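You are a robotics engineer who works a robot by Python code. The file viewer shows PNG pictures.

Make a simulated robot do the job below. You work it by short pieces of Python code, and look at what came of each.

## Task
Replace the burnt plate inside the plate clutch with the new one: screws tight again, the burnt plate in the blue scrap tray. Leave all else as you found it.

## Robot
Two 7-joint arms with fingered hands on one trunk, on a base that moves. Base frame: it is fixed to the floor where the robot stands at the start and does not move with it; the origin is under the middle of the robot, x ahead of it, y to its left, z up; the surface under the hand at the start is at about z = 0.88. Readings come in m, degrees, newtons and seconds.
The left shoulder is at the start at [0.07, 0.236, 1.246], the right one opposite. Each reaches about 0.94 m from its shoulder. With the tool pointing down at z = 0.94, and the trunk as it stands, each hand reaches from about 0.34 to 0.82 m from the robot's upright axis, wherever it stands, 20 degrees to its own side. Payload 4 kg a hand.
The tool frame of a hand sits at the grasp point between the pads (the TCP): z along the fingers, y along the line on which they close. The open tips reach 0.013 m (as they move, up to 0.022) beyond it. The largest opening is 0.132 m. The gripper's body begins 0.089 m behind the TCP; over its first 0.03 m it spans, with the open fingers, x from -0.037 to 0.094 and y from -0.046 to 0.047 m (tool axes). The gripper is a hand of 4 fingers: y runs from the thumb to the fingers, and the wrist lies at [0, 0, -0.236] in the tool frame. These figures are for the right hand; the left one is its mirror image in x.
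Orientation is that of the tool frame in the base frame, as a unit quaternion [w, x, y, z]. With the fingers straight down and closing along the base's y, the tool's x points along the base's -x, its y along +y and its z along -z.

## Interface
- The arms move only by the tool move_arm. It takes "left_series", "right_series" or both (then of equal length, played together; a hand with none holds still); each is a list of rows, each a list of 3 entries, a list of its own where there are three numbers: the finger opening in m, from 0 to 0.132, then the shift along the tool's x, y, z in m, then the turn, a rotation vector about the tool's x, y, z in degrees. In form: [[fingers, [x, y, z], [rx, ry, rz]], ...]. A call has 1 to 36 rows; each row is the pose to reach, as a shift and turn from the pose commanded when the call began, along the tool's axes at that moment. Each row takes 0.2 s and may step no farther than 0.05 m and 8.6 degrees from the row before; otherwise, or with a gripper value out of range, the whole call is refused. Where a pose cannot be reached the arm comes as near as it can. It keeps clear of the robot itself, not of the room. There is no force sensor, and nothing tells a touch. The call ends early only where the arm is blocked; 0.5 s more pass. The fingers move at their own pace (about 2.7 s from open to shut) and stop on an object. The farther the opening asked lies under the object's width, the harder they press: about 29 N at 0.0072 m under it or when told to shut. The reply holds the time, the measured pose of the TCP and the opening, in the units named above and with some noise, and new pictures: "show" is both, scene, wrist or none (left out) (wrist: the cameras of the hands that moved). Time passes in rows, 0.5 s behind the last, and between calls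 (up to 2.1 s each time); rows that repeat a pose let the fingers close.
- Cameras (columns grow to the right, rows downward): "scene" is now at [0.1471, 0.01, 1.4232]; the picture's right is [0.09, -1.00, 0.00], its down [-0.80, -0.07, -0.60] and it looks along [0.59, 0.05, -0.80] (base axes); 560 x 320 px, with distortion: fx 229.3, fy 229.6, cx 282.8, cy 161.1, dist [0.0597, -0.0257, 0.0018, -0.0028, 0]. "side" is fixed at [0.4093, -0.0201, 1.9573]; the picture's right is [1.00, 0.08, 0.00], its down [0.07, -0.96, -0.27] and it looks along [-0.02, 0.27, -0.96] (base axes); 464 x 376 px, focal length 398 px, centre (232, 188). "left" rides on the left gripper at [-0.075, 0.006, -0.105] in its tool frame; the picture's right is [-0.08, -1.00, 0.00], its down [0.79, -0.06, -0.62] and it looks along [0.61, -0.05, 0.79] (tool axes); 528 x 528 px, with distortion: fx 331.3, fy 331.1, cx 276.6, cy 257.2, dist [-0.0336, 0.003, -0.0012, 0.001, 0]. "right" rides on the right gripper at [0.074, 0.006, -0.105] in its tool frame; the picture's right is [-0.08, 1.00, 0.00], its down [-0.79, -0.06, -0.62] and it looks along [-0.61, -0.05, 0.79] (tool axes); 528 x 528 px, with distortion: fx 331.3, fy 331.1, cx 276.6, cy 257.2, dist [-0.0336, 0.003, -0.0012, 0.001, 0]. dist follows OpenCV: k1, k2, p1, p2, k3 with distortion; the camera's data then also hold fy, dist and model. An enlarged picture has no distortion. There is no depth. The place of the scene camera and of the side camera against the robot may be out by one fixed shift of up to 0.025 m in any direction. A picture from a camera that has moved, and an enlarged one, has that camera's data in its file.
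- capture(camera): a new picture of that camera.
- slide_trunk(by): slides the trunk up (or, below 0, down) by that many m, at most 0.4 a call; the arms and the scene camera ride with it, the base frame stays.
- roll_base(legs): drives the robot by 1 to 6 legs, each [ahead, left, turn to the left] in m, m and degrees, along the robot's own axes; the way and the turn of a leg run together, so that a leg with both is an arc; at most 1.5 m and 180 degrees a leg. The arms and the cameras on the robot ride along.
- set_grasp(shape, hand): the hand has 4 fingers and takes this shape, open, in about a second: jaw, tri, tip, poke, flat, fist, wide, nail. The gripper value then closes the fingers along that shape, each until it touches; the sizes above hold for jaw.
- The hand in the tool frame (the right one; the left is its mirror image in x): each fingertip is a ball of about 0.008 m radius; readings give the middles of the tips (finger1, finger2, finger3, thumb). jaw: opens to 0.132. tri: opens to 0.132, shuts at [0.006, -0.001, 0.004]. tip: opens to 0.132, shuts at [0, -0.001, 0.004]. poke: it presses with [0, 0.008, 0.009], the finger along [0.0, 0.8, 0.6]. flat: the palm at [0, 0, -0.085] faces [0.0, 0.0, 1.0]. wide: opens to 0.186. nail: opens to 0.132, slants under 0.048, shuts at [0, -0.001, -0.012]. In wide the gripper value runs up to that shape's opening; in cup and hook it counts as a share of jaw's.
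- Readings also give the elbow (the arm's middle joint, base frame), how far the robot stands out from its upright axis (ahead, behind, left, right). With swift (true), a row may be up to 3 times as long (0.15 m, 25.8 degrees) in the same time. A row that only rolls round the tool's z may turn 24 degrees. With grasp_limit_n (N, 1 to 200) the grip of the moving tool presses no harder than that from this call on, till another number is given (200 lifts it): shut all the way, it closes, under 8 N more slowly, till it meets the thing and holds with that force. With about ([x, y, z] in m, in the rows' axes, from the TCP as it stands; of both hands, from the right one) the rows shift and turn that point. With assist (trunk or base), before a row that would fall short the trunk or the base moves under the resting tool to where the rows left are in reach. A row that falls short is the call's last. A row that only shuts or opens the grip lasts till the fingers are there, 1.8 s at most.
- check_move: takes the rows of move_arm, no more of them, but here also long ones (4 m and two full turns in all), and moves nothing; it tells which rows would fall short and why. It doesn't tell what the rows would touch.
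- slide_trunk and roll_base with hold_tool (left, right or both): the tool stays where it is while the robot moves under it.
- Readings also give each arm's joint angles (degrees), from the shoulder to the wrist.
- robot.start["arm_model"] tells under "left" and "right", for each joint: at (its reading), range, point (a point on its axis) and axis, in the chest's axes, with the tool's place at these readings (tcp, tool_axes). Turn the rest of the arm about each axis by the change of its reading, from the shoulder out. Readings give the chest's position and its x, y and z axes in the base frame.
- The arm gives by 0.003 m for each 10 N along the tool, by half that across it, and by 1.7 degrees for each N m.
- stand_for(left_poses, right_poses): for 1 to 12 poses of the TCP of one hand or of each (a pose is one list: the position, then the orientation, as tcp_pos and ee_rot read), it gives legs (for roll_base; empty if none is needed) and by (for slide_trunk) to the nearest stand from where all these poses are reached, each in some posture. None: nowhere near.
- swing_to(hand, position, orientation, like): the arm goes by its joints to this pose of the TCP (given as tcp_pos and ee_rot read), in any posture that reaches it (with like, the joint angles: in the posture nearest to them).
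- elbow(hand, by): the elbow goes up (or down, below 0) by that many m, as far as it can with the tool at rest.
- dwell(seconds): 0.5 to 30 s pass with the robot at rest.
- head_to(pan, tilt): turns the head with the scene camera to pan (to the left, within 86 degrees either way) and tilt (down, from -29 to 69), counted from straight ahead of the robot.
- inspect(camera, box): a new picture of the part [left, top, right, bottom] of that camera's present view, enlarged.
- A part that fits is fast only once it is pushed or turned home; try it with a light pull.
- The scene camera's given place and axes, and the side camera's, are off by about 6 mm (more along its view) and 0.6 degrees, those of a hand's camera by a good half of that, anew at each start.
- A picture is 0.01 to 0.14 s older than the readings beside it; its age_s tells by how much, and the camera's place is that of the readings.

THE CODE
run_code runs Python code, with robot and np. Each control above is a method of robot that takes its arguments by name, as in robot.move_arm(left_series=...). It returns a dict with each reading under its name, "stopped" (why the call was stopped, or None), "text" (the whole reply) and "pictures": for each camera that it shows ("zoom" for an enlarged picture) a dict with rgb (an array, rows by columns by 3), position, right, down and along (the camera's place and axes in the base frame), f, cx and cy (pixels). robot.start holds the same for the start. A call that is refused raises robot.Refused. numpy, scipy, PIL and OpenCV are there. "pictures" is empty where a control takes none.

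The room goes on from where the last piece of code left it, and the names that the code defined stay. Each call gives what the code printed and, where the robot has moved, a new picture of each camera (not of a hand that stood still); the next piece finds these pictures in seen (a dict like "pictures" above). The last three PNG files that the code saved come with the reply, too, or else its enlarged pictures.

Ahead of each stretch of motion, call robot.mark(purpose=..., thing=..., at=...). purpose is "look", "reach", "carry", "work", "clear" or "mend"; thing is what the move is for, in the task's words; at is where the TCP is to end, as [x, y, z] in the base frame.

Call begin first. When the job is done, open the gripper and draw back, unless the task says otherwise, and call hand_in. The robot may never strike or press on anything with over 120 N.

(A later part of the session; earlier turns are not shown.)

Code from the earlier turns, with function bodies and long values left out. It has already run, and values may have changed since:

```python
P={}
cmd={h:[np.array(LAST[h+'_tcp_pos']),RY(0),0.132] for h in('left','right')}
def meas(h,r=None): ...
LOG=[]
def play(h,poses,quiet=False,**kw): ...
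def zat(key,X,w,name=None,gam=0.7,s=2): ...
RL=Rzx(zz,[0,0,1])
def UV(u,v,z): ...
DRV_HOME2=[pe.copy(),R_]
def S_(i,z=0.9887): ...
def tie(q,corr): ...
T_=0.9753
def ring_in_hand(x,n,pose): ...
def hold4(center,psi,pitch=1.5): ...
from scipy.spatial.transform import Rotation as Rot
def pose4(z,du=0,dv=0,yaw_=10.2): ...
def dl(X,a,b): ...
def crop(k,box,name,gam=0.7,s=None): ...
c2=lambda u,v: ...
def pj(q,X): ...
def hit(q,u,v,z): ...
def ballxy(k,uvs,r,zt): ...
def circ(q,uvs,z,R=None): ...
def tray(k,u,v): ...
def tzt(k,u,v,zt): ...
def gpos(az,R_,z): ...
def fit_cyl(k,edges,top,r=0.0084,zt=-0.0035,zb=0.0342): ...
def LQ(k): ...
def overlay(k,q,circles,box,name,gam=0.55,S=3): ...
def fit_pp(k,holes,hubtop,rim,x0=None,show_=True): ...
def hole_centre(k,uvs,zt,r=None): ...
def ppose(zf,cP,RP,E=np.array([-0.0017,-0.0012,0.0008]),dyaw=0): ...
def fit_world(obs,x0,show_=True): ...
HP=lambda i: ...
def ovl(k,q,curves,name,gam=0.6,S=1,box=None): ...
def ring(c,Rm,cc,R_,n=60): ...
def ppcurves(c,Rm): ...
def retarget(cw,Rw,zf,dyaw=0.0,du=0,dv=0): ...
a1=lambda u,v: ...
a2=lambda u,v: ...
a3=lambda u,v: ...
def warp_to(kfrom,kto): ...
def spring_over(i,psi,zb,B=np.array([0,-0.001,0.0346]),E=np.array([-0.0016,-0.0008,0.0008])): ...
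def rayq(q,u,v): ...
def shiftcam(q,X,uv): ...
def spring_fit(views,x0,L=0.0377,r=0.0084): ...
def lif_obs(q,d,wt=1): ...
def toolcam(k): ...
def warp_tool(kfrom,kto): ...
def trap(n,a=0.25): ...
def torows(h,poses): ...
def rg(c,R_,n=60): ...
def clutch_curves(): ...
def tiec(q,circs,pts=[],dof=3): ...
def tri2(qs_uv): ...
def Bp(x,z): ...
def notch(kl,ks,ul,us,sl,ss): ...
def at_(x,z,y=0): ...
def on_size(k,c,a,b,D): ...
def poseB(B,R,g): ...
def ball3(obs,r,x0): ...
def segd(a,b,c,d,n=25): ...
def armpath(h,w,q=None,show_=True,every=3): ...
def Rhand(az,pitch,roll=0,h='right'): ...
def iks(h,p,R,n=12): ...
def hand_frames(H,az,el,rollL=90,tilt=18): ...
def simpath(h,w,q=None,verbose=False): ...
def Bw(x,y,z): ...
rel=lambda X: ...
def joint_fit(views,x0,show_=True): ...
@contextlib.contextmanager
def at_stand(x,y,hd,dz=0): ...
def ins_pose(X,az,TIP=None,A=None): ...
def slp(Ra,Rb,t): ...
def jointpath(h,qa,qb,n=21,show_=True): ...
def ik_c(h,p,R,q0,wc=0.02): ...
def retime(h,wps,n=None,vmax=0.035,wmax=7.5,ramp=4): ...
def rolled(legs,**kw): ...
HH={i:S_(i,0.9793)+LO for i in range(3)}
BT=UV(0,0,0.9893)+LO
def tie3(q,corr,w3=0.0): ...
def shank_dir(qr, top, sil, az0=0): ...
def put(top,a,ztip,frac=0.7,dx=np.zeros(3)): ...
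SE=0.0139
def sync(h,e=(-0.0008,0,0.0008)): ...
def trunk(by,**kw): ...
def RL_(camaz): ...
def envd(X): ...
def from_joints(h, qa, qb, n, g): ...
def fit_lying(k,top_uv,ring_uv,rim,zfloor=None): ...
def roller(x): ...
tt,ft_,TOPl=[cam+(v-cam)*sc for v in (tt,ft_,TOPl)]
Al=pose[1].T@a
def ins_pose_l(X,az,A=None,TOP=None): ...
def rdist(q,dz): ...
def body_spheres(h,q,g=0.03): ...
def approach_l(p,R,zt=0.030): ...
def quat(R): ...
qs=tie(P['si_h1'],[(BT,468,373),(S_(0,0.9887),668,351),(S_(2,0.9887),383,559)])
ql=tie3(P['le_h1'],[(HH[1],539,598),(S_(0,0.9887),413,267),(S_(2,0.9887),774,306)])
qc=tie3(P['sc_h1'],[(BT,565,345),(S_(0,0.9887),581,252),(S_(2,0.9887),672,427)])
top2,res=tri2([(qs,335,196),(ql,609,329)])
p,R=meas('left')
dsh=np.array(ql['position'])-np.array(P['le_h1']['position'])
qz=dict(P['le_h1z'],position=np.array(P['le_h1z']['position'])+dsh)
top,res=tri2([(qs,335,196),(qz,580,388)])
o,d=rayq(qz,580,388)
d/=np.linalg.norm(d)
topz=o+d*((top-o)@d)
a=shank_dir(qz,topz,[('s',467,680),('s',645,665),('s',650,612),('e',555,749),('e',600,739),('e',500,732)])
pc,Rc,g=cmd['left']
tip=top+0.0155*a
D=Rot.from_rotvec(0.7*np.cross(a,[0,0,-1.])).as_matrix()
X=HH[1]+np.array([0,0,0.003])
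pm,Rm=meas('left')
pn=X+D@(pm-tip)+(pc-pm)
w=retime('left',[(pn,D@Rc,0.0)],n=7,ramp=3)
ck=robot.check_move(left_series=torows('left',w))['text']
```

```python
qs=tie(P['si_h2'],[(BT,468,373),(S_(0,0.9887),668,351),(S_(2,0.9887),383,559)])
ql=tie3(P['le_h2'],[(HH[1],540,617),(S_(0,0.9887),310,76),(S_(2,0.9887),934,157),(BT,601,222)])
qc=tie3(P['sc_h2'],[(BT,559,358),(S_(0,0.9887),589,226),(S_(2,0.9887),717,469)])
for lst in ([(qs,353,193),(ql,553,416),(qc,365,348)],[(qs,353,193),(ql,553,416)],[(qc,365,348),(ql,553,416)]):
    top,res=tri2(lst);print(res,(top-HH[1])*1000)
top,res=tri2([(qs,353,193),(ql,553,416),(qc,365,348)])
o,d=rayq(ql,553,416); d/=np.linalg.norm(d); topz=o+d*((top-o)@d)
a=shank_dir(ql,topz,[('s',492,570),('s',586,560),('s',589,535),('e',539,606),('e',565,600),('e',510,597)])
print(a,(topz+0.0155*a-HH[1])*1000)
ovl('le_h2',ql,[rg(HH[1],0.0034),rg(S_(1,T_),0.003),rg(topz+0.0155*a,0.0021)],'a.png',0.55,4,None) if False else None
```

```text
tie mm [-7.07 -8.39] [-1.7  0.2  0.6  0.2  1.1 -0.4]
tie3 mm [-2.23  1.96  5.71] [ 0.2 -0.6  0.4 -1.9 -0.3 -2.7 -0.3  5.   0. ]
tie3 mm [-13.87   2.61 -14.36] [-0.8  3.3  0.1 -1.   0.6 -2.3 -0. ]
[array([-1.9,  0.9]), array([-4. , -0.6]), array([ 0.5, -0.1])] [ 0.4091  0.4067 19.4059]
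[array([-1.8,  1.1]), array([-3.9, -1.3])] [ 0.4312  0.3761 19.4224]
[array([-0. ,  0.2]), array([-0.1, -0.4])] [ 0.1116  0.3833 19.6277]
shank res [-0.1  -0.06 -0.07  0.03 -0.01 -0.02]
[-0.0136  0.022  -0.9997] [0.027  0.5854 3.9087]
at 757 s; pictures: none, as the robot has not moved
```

```python
pc,Rc,g=cmd['left']
pn=pc+np.array([-0.0002,-0.0003,-0.005])
w=retime('left',[(pn,Rc,0.0)],n=4,ramp=2)
ck=robot.check_move(left_series=torows('left',w))['text'];print(ck)
if ck.startswith('every row'):
    robot.mark(purpose='carry',thing='screw',at=[float(v) for v in pn])
    r=play('left',w)
    zat('le_h3',HH[1]+np.array([0,0,0.008]),170,'a.png',0.55)
    zat('si_h3',UV(0,0,0.985),50,'b.png')
    zat('sc_h3',UV(0,0,0.995),50,'c.png')
```

```text
every row is in reach
left fingertips at the last pose, as now bent (base frame): [[0.488, 0.216, 1.019], [0.426, 0.17, 0.995], [0.483, 0.224, 0.974], [0.41, 0.153, 0.995]]
left t 757.8 pos [0.4277 0.157  0.9924] yaw -42.4 err mm [-1.8908 -2.498   0.2456] rot err [-0.22  0.36 -0.48] gap 0.0047 stopped None
   tips [[-0.0227, 0.0863, -0.0015], [0.0005, 0.009, -0.0104], [0.0228, 0.0873, -0.0002], [-0.0001, -0.0143, -0.0123]] j [60.7, 50.4, -89.1, 103.7, 2.0, 4.4, 153.0] chest [-0.1496, -0.0482, 1.2742]
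at 758 s; pictures: scene, left, side, a.png, b.png, c.png
```

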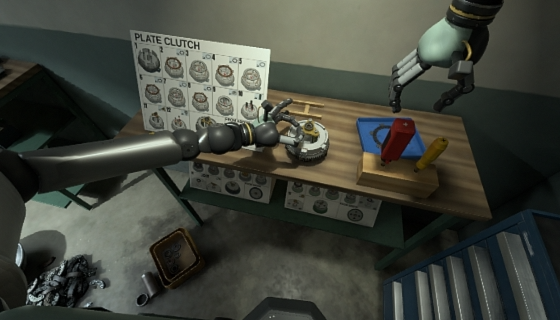

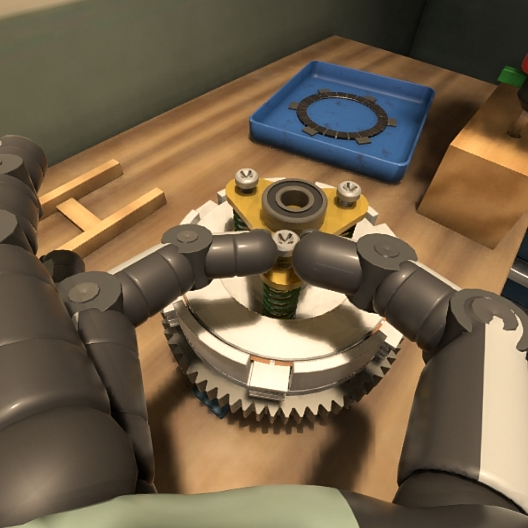

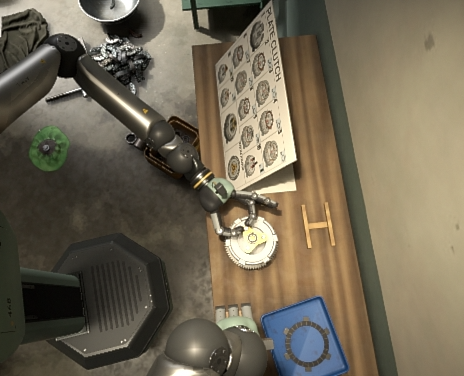

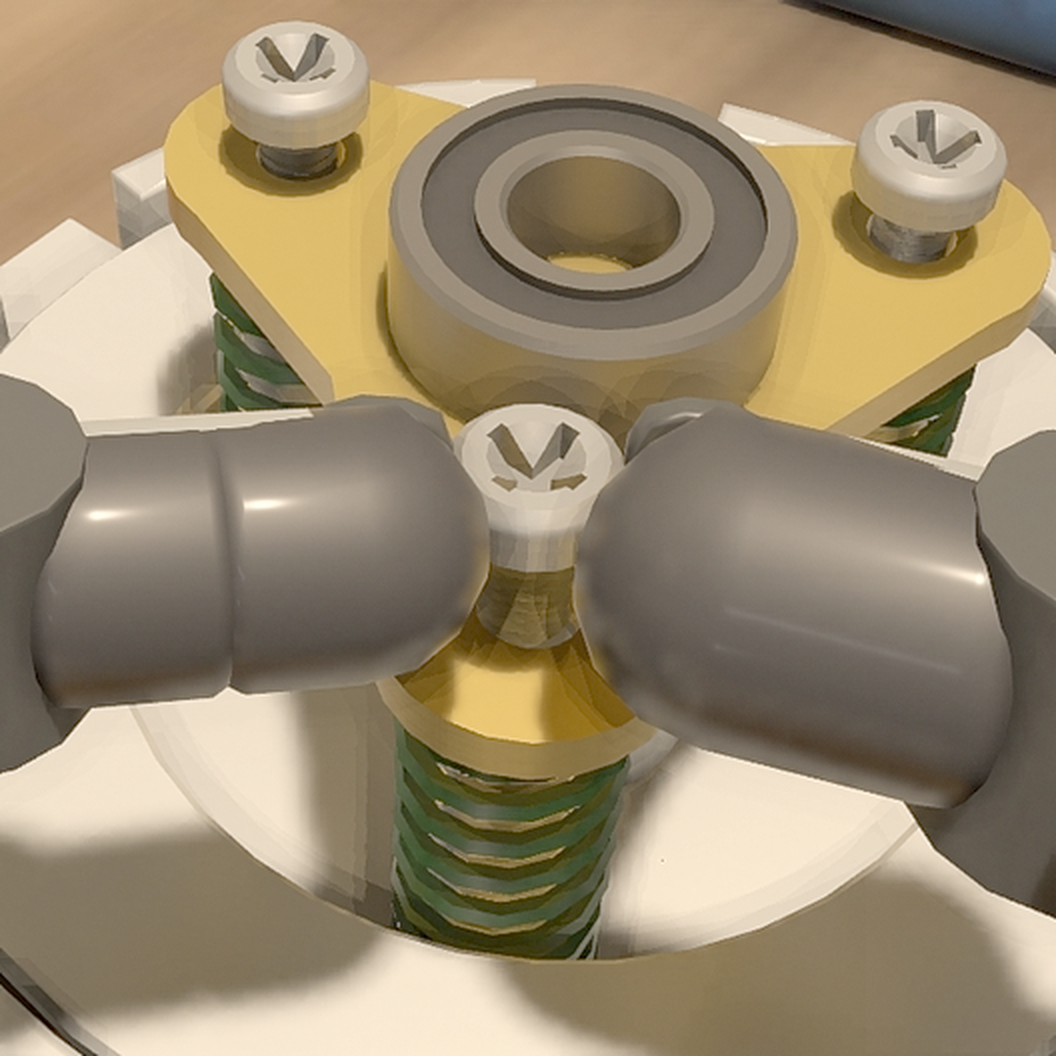

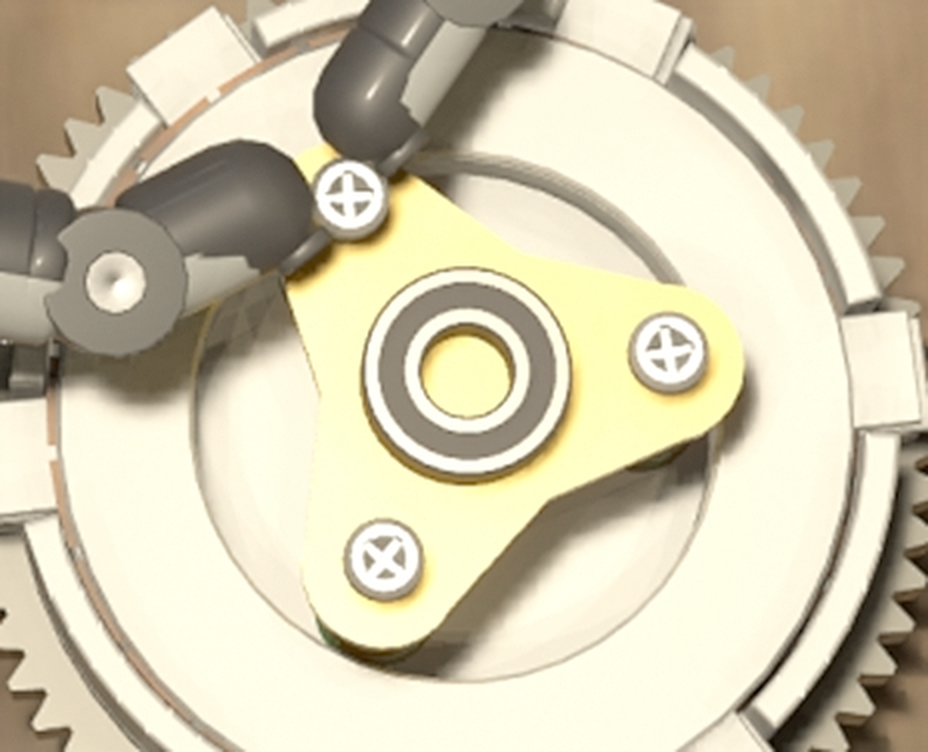

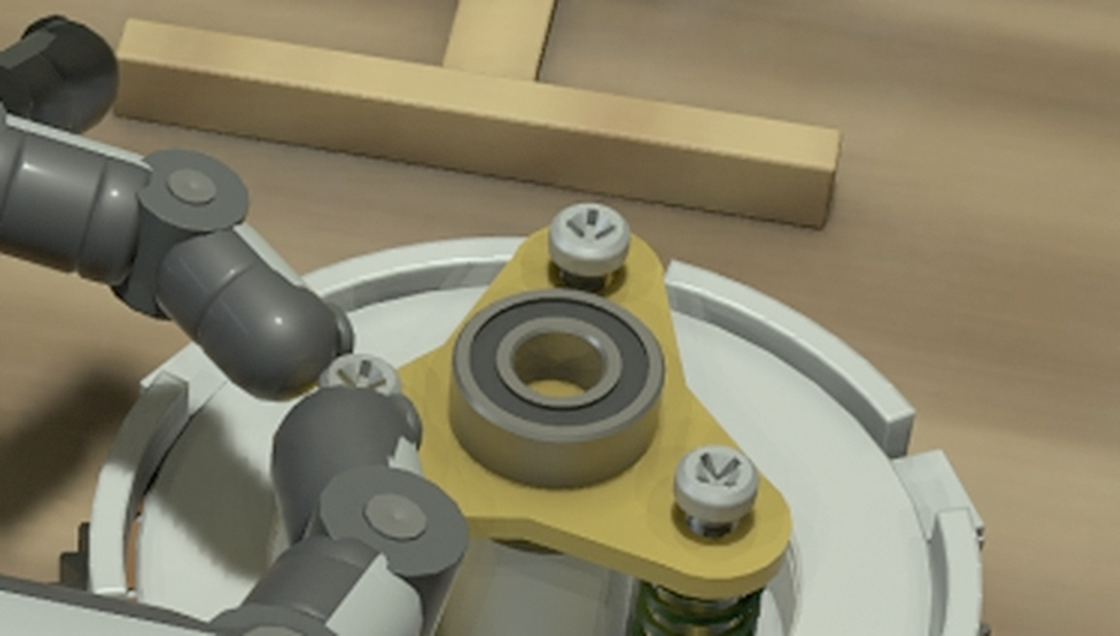

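```python
qs=tie(P['si_h3'],[(BT,468,373),(S_(0,0.9887),668,351),(S_(2,0.9887),383,559)])
ql=tie3(P['le_h3'],[(S_(0,0.9887),295,57),(S_(2,0.9887),934,138),(BT,595,205)])
qc=tie3(P['sc_h3'],[(BT,559,358),(S_(0,0.9887),589,226),(S_(2,0.9887),717,469)])
for lst in ([(qs,350,198),(ql,540,456),(qc,361,377)],[(qs,350,198),(ql,540,456)],[(qc,361,377),(ql,540,456)],[(qs,350,198),(qc,361,377)]):
    top,res=tri2(lst);print(res,(top-HH[1])*1000)
print((S_(1,0.9793)-HH[1])*1000)
```

```text
tie mm [-7.07 -8.39] [-1.7  0.2  0.6  0.2  1.1 -0.4]
tie3 mm [-1.74  3.18  4.67] [ 1.3 -1.3  0.2 -1.6 -1.5  2.8  0. ]
tie3 mm [-13.87   2.6  -14.31] [-0.8  3.3  0.1 -1.   0.7 -2.3 -0. ]
[array([-1.8,  1. ]), array([-4.1, -2. ]), array([0.1, 0.3])] [ 0.1933  0.6054 14.2773]
[array([-1.9,  1.2]), array([-4. , -0.9])] [ 0.1877  0.5936 14.1772]
[array([-0.3,  0.7]), array([-0.5, -1.9])] [-0.0718  0.5716 14.4692]
[array([-0.3,  0.5]), array([-0.1, -0.3])] [ 0.3965  0.7033 14.1689]
[-0.0521  0.2954  0.    ]
at 758 s; pictures: none, as the robot has not moved
```

```python
pc,Rc,g=cmd['left']
pn=pc+np.array([0.0,-0.0003,-0.0033])
w=retime('left',[(pn,Rc,0.0)],n=3,ramp=1.5)
ck=robot.check_move(left_series=torows('left',w))['text'];print(ck)
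if ck.startswith('every row'):
    robot.mark(purpose='carry',thing='screw',at=[float(v) for v in pn])
    r=play('left',w)
    zat('le_h4',HH[1]+np.array([0,0,0.008]),170,'a.png',0.55)
    zat('si_h4',UV(0,0,0.985),50,'b.png')
    zat('sc_h4',UV(0,0,0.995),50,'c.png')
```

```text
every row is in reach
left fingertips at the last pose, as now bent (base frame): [[0.488, 0.216, 1.015], [0.426, 0.169, 0.992], [0.483, 0.224, 0.97], [0.41, 0.153, 0.991]]
left t 758.8 pos [0.4272 0.1549 0.9891] yaw -42.4 err mm [-2.3908 -4.298   0.2456] rot err [-0.22  0.36 -0.48] gap 0.0047 stopped None
   tips [[-0.0227, 0.0863, -0.0015], [0.0005, 0.009, -0.0104], [0.0228, 0.0873, -0.0002], [-0.0001, -0.0143, -0.0123]] j [60.4, 50.2, -89.2, 103.6, 2.2, 4.4, 152.7] chest [-0.1496, -0.0481, 1.2742]
at 759 s; pictures: scene, side, a.png, b.png, c.png
```

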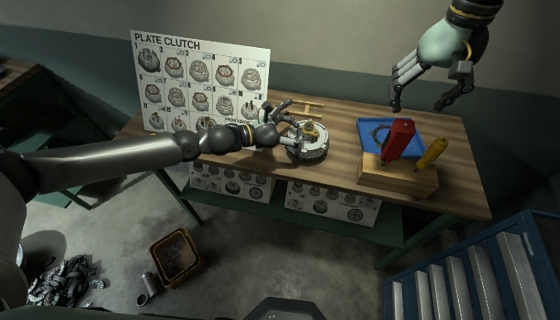

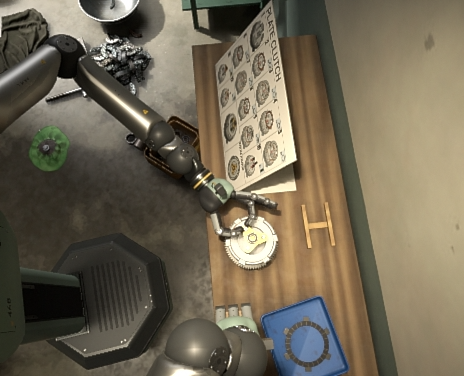

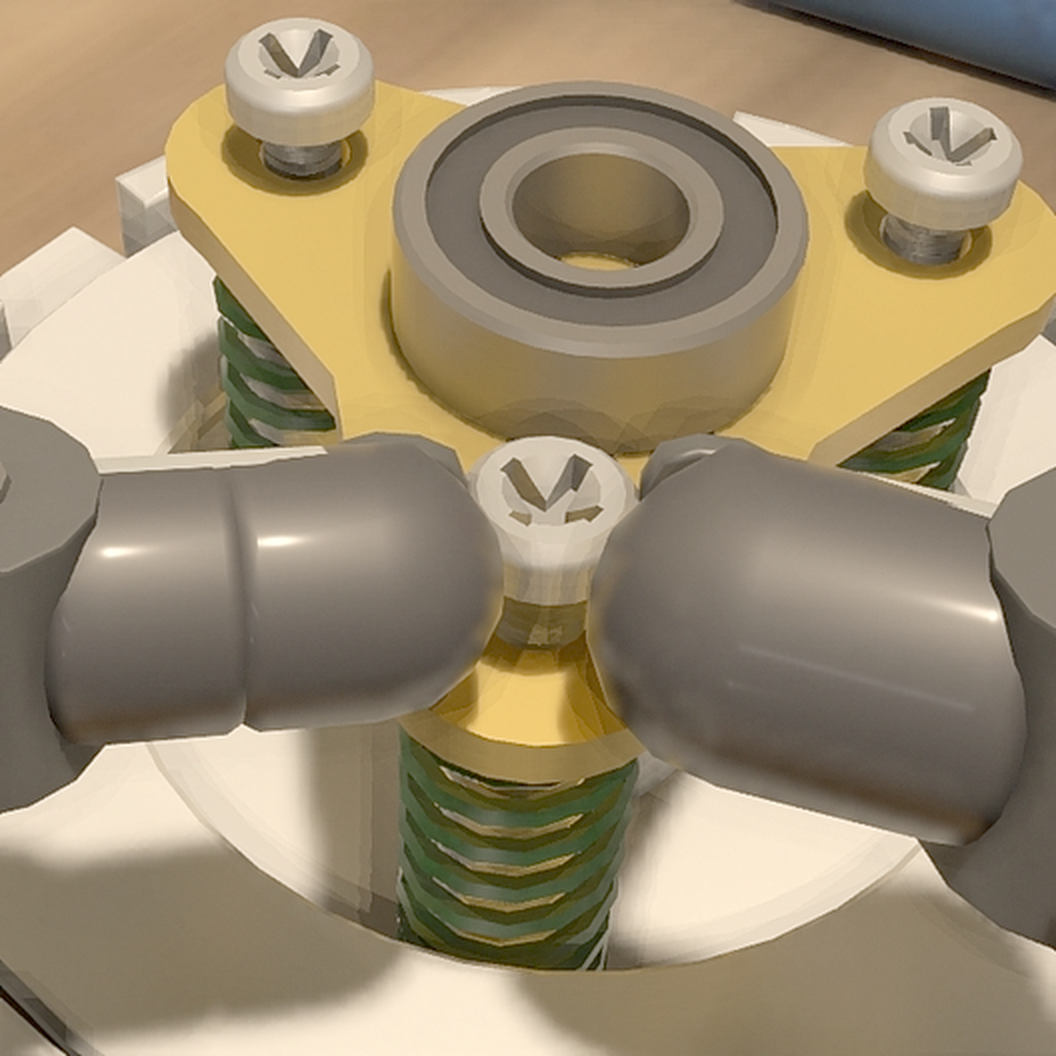

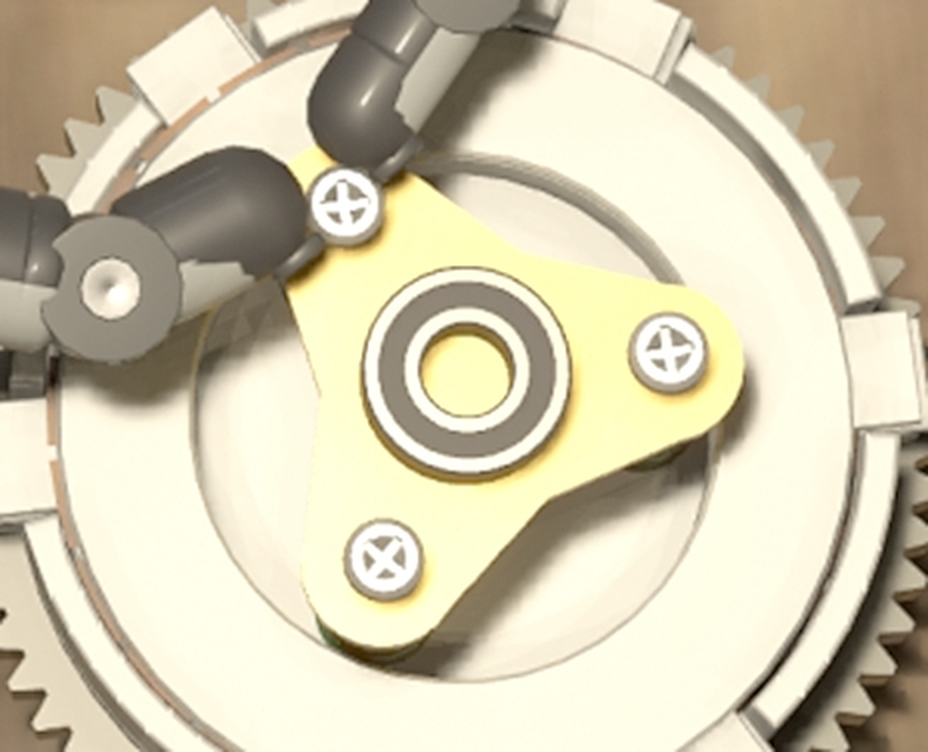

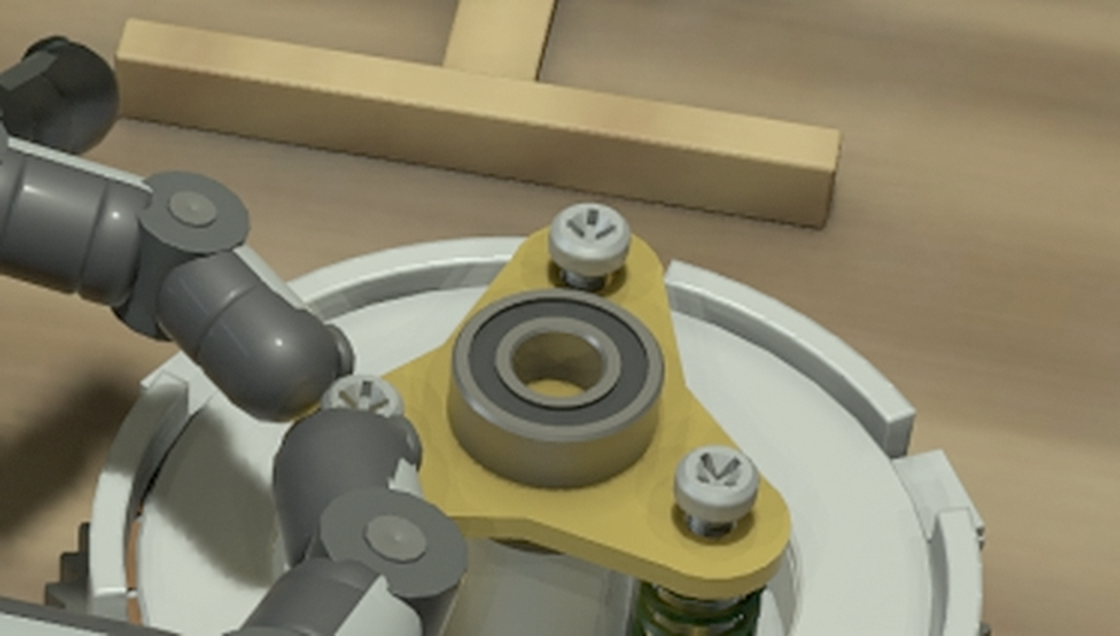

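```python
qs=tie(P['si_h4'],[(BT,467,372),(S_(0,0.9887),668,351),(S_(2,0.9887),383,559)])
ql=tie3(P['le_h4'],[(S_(0,0.9887),299,53),(S_(2,0.9887),948,136),(BT,602,202)])
qc=tie3(P['sc_h4'],[(BT,559,358),(S_(0,0.9887),589,226),(S_(2,0.9887),717,469)])
for lst in ([(qs,346,206),(ql,553,488),(qc,363,398)],[(qs,346,206),(ql,553,488)],[(qc,363,398),(ql,553,488)]):
    top,res=tri2(lst);print(res,(top-S_(1,0.9887))*1000)
print(RL, DRV_HOME2)
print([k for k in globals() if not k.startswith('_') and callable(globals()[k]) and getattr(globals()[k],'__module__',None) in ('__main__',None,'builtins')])
```

```text
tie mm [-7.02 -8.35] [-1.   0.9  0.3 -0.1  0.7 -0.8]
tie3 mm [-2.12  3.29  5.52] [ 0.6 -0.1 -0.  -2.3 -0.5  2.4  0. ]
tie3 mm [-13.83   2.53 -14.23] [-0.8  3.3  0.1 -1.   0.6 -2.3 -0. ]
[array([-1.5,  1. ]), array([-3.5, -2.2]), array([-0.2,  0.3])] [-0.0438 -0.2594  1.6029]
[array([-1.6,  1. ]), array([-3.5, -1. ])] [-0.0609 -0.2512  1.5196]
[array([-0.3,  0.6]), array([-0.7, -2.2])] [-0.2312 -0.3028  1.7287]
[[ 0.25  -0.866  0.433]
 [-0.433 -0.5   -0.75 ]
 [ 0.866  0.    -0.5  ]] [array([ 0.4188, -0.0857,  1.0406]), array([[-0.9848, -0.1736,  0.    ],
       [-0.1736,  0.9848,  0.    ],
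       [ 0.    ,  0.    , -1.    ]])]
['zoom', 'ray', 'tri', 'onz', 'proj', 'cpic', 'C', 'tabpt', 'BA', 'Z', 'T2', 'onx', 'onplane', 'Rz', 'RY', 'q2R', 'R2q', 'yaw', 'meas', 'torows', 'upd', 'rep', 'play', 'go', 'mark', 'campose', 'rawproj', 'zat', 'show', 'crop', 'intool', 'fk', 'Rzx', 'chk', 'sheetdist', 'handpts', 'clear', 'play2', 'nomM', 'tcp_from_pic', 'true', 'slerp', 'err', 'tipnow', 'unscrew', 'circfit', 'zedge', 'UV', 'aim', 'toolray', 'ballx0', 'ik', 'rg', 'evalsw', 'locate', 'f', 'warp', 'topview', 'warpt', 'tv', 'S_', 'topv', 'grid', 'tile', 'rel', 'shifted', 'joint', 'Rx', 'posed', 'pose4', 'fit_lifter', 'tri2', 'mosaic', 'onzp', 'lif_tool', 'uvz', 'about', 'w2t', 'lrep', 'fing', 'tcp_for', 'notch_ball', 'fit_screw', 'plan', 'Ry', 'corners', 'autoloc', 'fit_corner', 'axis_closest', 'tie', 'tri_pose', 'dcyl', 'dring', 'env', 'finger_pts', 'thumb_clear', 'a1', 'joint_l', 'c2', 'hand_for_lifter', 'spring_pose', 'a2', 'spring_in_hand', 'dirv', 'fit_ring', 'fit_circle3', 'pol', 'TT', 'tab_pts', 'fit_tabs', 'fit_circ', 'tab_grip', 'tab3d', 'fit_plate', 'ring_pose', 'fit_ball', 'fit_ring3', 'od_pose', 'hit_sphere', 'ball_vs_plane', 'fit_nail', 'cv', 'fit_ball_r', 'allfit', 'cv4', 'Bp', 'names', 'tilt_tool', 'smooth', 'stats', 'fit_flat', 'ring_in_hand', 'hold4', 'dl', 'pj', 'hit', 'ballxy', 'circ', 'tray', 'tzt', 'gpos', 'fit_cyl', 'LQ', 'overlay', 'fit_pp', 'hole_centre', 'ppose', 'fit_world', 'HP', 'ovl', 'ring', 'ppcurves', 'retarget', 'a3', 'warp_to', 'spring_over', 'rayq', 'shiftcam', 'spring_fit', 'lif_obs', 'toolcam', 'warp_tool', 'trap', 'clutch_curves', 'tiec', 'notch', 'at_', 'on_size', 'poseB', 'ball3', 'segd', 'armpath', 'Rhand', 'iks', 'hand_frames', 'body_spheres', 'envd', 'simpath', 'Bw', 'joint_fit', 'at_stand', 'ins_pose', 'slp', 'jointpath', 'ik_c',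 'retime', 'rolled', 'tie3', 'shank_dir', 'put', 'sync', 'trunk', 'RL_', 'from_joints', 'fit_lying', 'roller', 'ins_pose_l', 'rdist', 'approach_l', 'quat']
at 759 s; pictures: none, as the robot has not moved
```

```python
pc,Rc,g=cmd['left']
w=[(pc,Rc,0.014),(pc,Rc,0.014)]+[(pc+np.array([0,0,z]),Rc,0.014) for z in (0.002,0.007,0.015,0.025,0.033,0.037)]
ck=robot.check_move(left_series=torows('left',w))['text'];print(ck)
if ck.startswith('every row'):
    robot.mark(purpose='clear',thing='screw',at=[float(v) for v in w[-1][0]])
    r=play('left',w)
    zat('le_h5',HH[1]+np.array([0,0,0.008]),260,'a.png',0.55)
    zat('si_h5',UV(0,0,0.985),50,'b.png')
    zat('sc_h5',UV(0,0,0.995),50,'c.png')
```

```text
every row is in reach
left fingertips at the last pose, as now bent (base frame): [[0.488, 0.216, 1.052], [0.426, 0.169, 1.029], [0.483, 0.224, 1.007], [0.41, 0.153, 1.028]]
left t 761.6 pos [0.4262 0.1559 1.0255] yaw -42.4 err mm [-3.3908 -3.298  -0.3544] rot err [-0.14  0.33 -0.42] gap 0.0138 stopped None
   tips [[-0.0225, 0.1001, -0.0108], [-0.0003, 0.0146, -0.0109], [0.023, 0.1, -0.0101], [0.0007, -0.0168, -0.012]] j [64.5, 52.1, -88.7, 107.4, -0.5, 2.3, 156.2] chest [-0.1482, -0.049, 1.2736]
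at 762 s; pictures: scene, left, side, a.png, b.png, c.png
```

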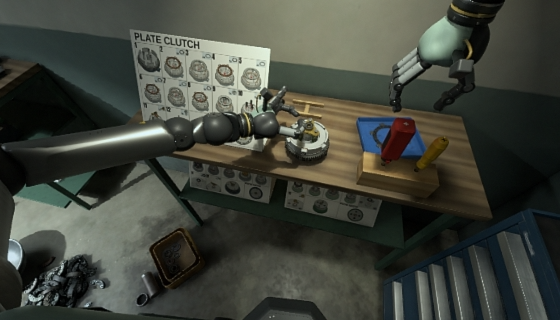

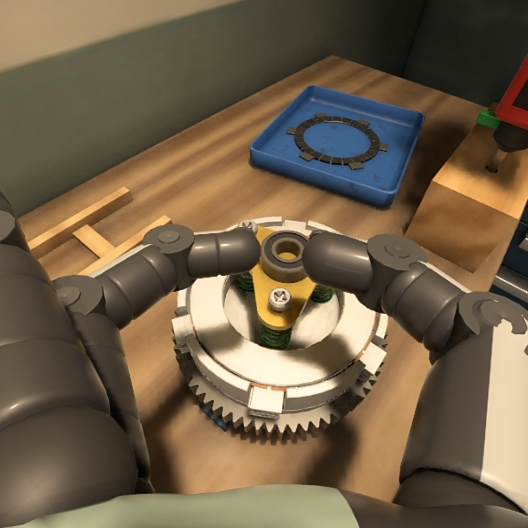

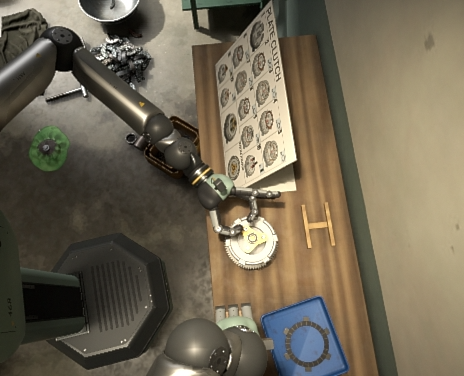

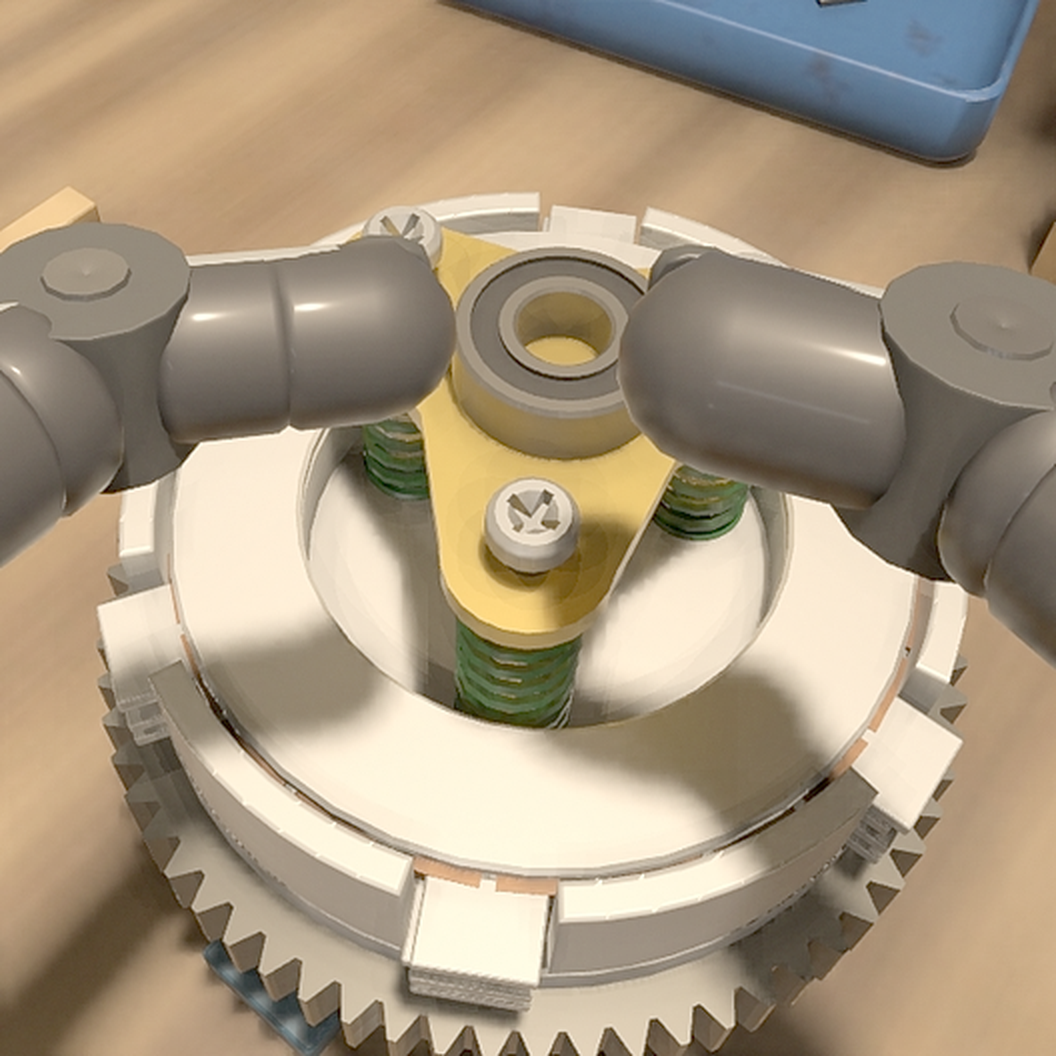

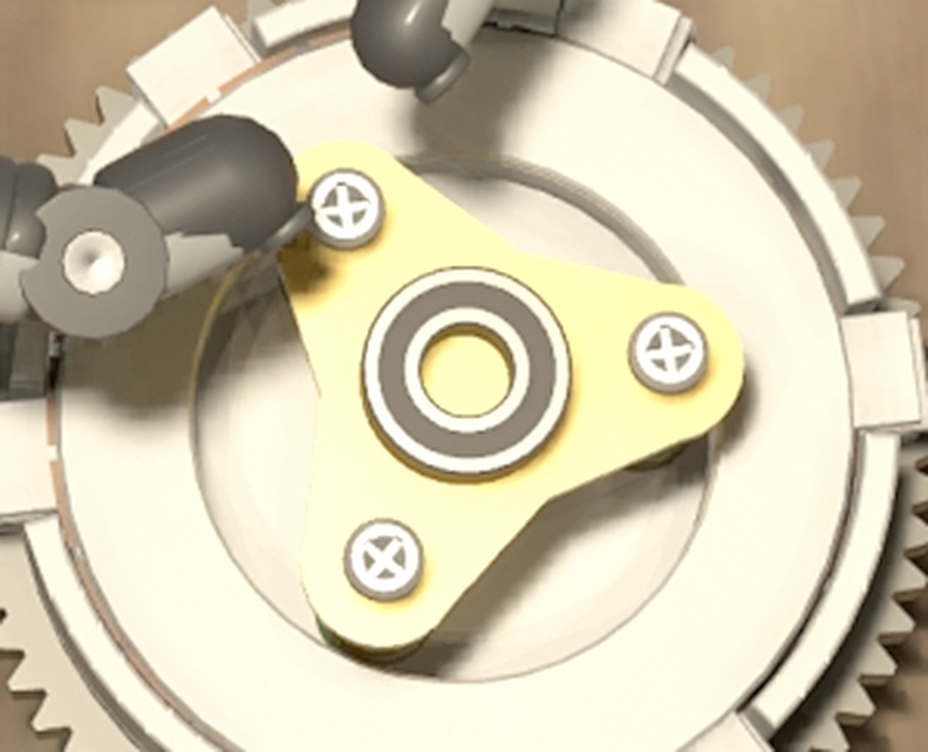

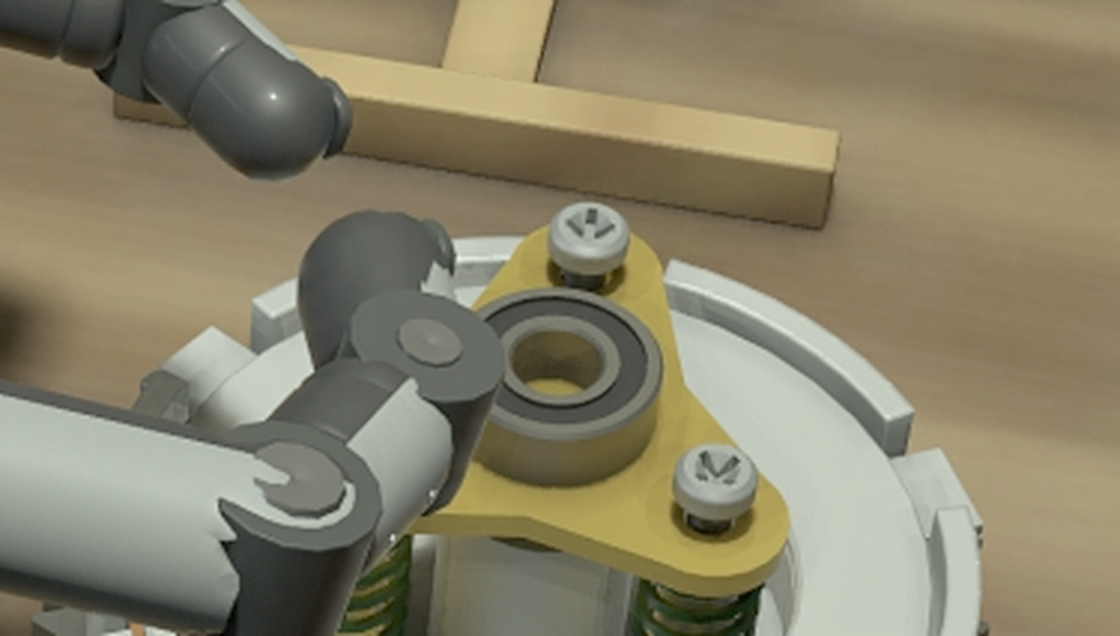

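```python
for h in ('left','right'):
    print(h,[ (j['range']) for j in robot.start['arm_model'][h]['joints']] if 'joints' in robot.start['arm_model'][h] else robot.start['arm_model'][h])
print(len(LOG)); 
for i,l in enumerate(LOG[:60]): print(i,str(l)[:260])
```

```text
tips': [[-0.0229, 0.1025, -0.0103], [-0.0002, 0.0742, 0.0053], [0.0228, 0.1032,
30 ({'stopped': None, 'time_s': 66.0, 'left_tcp_pos': [0.3896, 0.3343, 1.1668], 'left_ee_rot': [0.002, 0.754, -0.657, 0.0], 'left_finger_gap': 0.1314, 'left_shape': 'tip', 'left_fingertips': [[-0.0229, 0.1025, -0.0103], [-0.0002, 0.0742, 0.0053], [0.0228, 0.1032,
31 ({'stopped': None, 'time_s': 67.4, 'left_tcp_pos': [0.39, 0.3337, 1.1676], 'left_ee_rot': [0.002, 0.754, -0.657, 0.0], 'left_finger_gap': 0.1314, 'left_shape': 'tip', 'left_fingertips': [[-0.0229, 0.1025, -0.0103], [-0.0002, 0.0742, 0.0053], [0.0228, 0.1032, -
32 ({'stopped': None, 'time_s': 68.8, 'left_tcp_pos': [0.39, 0.3337, 1.1677], 'left_ee_rot': [0.002, 0.754, -0.657, 0.0], 'left_finger_gap': 0.1314, 'left_shape': 'tip', 'left_fingertips': [[-0.0229, 0.1025, -0.0103], [-0.0002, 0.0742, 0.0053], [0.0228, 0.1032, -
33 ({'stopped': None, 'time_s': 69.7, 'left_tcp_pos': [0.39, 0.3338, 1.1677], 'left_ee_rot': [0.002, 0.754, -0.657, 0.0], 'left_finger_gap': 0.1314, 'left_shape': 'tip', 'left_fingertips': [[-0.0229, 0.1025, -0.0103], [-0.0002, 0.0742, 0.0053], [0.0228, 0.1032, -
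34 ({'stopped': None, 'time_s': 72.4, 'left_tcp_pos': [0.3896, 0.3341, 1.1678], 'left_ee_rot': [0.002, 0.754, -0.657, 0.0], 'left_finger_gap': 0.1314, 'left_shape': 'tip', 'left_fingertips': [[-0.0229, 0.1025, -0.0103], [-0.0002, 0.0742, 0.0053], [0.0228, 0.1032,
35 ({'stopped': None, 'time_s': 73.6, 'left_tcp_pos': [0.3903, 0.3337, 1.1677], 'left_ee_rot': [0.002, 0.754, -0.657, 0.0], 'left_finger_gap': 0.1314, 'left_shape': 'tip', 'left_fingertips': [[-0.0229, 0.1025, -0.0103], [-0.0002, 0.0742, 0.0053], [0.0228, 0.1032,
36 ({'stopped': None, 'time_s': 74.7, 'left_tcp_pos': [0.39, 0.3337, 1.1678], 'left_ee_rot': [0.002, 0.754, -0.657, 0.0], 'left_finger_gap': 0.1314, 'left_shape': 'tip', 'left_fingertips': [[-0.0229, 0.1025, -0.0103], [-0.0002, 0.0742, 0.0053], [0.0228, 0.1032, -
37 ({'stopped': None, 'time_s': 76.3, 'left_tcp_pos': [0.39, 0.3339, 1.1677], 'left_ee_rot': [0.002, 0.754, -0.657, 0.0], 'left_finger_gap': 0.1314, 'left_shape': 'tip', 'left_fingertips': [[-0.0229, 0.1025, -0.0103], [-0.0002, 0.0742, 0.0053], [0.0228, 0.1032, -
38 ({'stopped': None, 'time_s': 78.6, 'left_tcp_pos': [0.3903, 0.3341, 1.1675], 'left_ee_rot': [0.002, 0.754, -0.657, 0.0], 'left_finger_gap': 0.1314, 'left_shape': 'tip', 'left_fingertips': [[-0.0229, 0.1025, -0.0103], [-0.0002, 0.0742, 0.0053], [0.0228, 0.1032,
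39 ({'stopped': None, 'time_s': 79.8, 'left_tcp_pos': [0.39, 0.3339, 1.1677], 'left_ee_rot': [0.002, 0.754, -0.657, 0.0], 'left_finger_gap': 0.1314, 'left_shape': 'tip', 'left_fingertips': [[-0.0229, 0.1025, -0.0103], [-0.0002, 0.0742, 0.0053], [0.0228, 0.1032, -
40 ({'stopped': None, 'time_s': 81.7, 'left_tcp_pos': [0.39, 0.3338, 1.1677], 'left_ee_rot': [0.002, 0.754, -0.657, 0.0], 'left_finger_gap': 0.1314, 'left_shape': 'tip', 'left_fingertips': [[-0.0229, 0.1025, -0.0103], [-0.0002, 0.0742, 0.0053], [0.0228, 0.1032, -
41 ({'stopped': None, 'time_s': 83.2, 'left_tcp_pos': [0.3901, 0.3336, 1.1679], 'left_ee_rot': [0.002, 0.754, -0.657, 0.0], 'left_finger_gap': 0.1314, 'left_shape': 'tip', 'left_fingertips': [[-0.0229, 0.1025, -0.0103], [-0.0002, 0.0742, 0.0053], [0.0228, 0.1032,
42 ({'stopped': None, 'time_s': 84.8, 'left_tcp_pos': [0.3901, 0.3338, 1.1677], 'left_ee_rot': [0.002, 0.754, -0.657, 0.0], 'left_finger_gap': 0.1314, 'left_shape': 'tip', 'left_fingertips': [[-0.0229, 0.1025, -0.0103], [-0.0002, 0.0742, 0.0053], [0.0228, 0.1032,
43 ({'stopped': None, 'time_s': 87.7, 'left_tcp_pos': [0.3901, 0.3335, 1.1679], 'left_ee_rot': [0.002, 0.754, -0.657, 0.0], 'left_finger_gap': 0.1314, 'left_shape': 'tip', 'left_fingertips': [[-0.0229, 0.1025, -0.0103], [-0.0002, 0.0742, 0.0053], [0.0228, 0.1032,
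44 ({'stopped': None, 'time_s': 89.2, 'left_tcp_pos': [0.3897, 0.3333, 1.1667], 'left_ee_rot': [0.002, 0.754, -0.657, 0.0], 'left_finger_gap': 0.1314, 'left_shape': 'tip', 'left_fingertips': [[-0.0229, 0.1025, -0.0103], [-0.0002, 0.0742, 0.0053], [0.0228, 0.1032,
45 ({'stopped': None, 'time_s': 90.4, 'left_tcp_pos': [0.3897, 0.3334, 1.1669], 'left_ee_rot': [0.002, 0.754, -0.657, 0.0], 'left_finger_gap': 0.1314, 'left_shape': 'tip', 'left_fingertips': [[-0.0229, 0.1025, -0.0103], [-0.0002, 0.0742, 0.0053], [0.0228, 0.1032,
46 ({'stopped': None, 'time_s': 92.6, 'left_tcp_pos': [0.3898, 0.3333, 1.1661], 'left_ee_rot': [0.002, 0.754, -0.657, 0.0], 'left_finger_gap': 0.1314, 'left_shape': 'tip', 'left_fingertips': [[-0.0229, 0.1025, -0.0103], [-0.0002, 0.0742, 0.0053], [0.0228, 0.1032,
47 ({'stopped': None, 'time_s': 94.9, 'left_tcp_pos': [0.3899, 0.3331, 1.1659], 'left_ee_rot': [0.002, 0.754, -0.657, 0.0], 'left_finger_gap': 0.1314, 'left_shape': 'tip', 'left_fingertips': [[-0.0229, 0.1025, -0.0103], [-0.0002, 0.0742, 0.0053], [0.0228, 0.1032,
48 ({'stopped': None, 'time_s': 96.5, 'left_tcp_pos': [0.3905, 0.3333, 1.1668], 'left_ee_rot': [0.002, 0.754, -0.657, 0.0], 'left_finger_gap': 0.1314, 'left_shape': 'tip', 'left_fingertips': [[-0.0229, 0.1025, -0.0103], [-0.0002, 0.0742, 0.0053], [0.0228, 0.1032,
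49 ({'stopped': None, 'time_s': 97.8, 'left_tcp_pos': [0.3906, 0.3338, 1.1666], 'left_ee_rot': [0.002, 0.754, -0.657, 0.0], 'left_finger_gap': 0.1314, 'left_shape': 'tip', 'left_fingertips': [[-0.0229, 0.1025, -0.0103], [-0.0002, 0.0742, 0.0053], [0.0228, 0.1032,
50 ({'stopped': None, 'time_s': 99.5, 'left_tcp_pos': [0.3905, 0.333, 1.167], 'left_ee_rot': [0.002, 0.754, -0.657, -0.001], 'left_finger_gap': 0.1314, 'left_shape': 'tip', 'left_fingertips': [[-0.0229, 0.1025, -0.0103], [-0.0002, 0.0742, 0.0053], [0.0228, 0.1032
51 ({'stopped': None, 'time_s': 100.6, 'left_tcp_pos': [0.3911, 0.3351, 1.1665], 'left_ee_rot': [0.002, 0.754, -0.657, 0.0], 'left_finger_gap': 0.1314, 'left_shape': 'tip', 'left_fingertips': [[-0.0229, 0.1025, -0.0103], [-0.0002, 0.0742, 0.0053], [0.0228, 0.1032
52 ({'stopped': None, 'time_s': 103.1, 'left_tcp_pos': [0.391, 0.3348, 1.1666], 'left_ee_rot': [0.002, 0.754, -0.657, 0.0], 'left_finger_gap': 0.1314, 'left_shape': 'tip', 'left_fingertips': [[-0.0229, 0.1025, -0.0103], [-0.0002, 0.0742, 0.0053], [0.0228, 0.1032,
53 ({'stopped': None, 'time_s': 104.6, 'left_tcp_pos': [0.3906, 0.3348, 1.1666], 'left_ee_rot': [0.002, 0.754, -0.657, 0.0], 'left_finger_gap': 0.1314, 'left_shape': 'tip', 'left_fingertips': [[-0.0229, 0.1025, -0.0103], [-0.0002, 0.0742, 0.0053], [0.0228, 0.1032
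54 ({'stopped': None, 'time_s': 105.3, 'left_tcp_pos': [0.3883, 0.3339, 1.1669], 'left_ee_rot': [0.002, 0.754, -0.657, 0.0], 'left_finger_gap': 0.1314, 'left_shape': 'tip', 'left_fingertips': [[-0.0229, 0.1025, -0.0103], [-0.0002, 0.0742, 0.0053], [0.0228, 0.1032
55 ({'stopped': None, 'time_s': 106.9, 'left_tcp_pos': [0.3887, 0.3336, 1.167], 'left_ee_rot': [0.002, 0.754, -0.657, 0.0], 'left_finger_gap': 0.1314, 'left_shape': 'tip', 'left_fingertips': [[-0.0229, 0.1025, -0.0103], [-0.0002, 0.0742, 0.0053], [0.0228, 0.1032,
56 ({'stopped': None, 'time_s': 108.6, 'left_tcp_pos': [0.3901, 0.3342, 1.1668], 'left_ee_rot': [0.002, 0.754, -0.657, 0.0], 'left_finger_gap': 0.1314, 'left_shape': 'tip', 'left_fingertips': [[-0.0229, 0.1025, -0.0103], [-0.0002, 0.0742, 0.0053], [0.0228, 0.1032
57 ({'stopped': None, 'time_s': 109.8, 'left_tcp_pos': [0.3902, 0.334, 1.1668], 'left_ee_rot': [0.002, 0.754, -0.657, 0.0], 'left_finger_gap': 0.1314, 'left_shape': 'tip', 'left_fingertips': [[-0.0229, 0.1025, -0.0103], [-0.0002, 0.0742, 0.0053], [0.0228, 0.1032,
58 ({'stopped': None, 'time_s': 111.0, 'left_tcp_pos': [0.3902, 0.3341, 1.1668], 'left_ee_rot': [0.002, 0.754, -0.657, 0.0], 'left_finger_gap': 0.1314, 'left_shape': 'tip', 'left_fingertips': [[-0.0229, 0.1025, -0.0103], [-0.0002, 0.0742, 0.0053], [0.0228, 0.1032
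59 ({'stopped': None, 'time_s': 111.9, 'left_tcp_pos': [0.3902, 0.3341, 1.1668], 'left_ee_rot': [0.002, 0.754, -0.657, 0.0], 'left_finger_gap': 0.1314, 'left_shape': 'tip', 'left_fingertips': [[-0.0229, 0.1025, -0.0103], [-0.0002, 0.0742, 0.0053], [0.0228, 0.1032
at 762 s; pictures: none, as the robot has not moved
```

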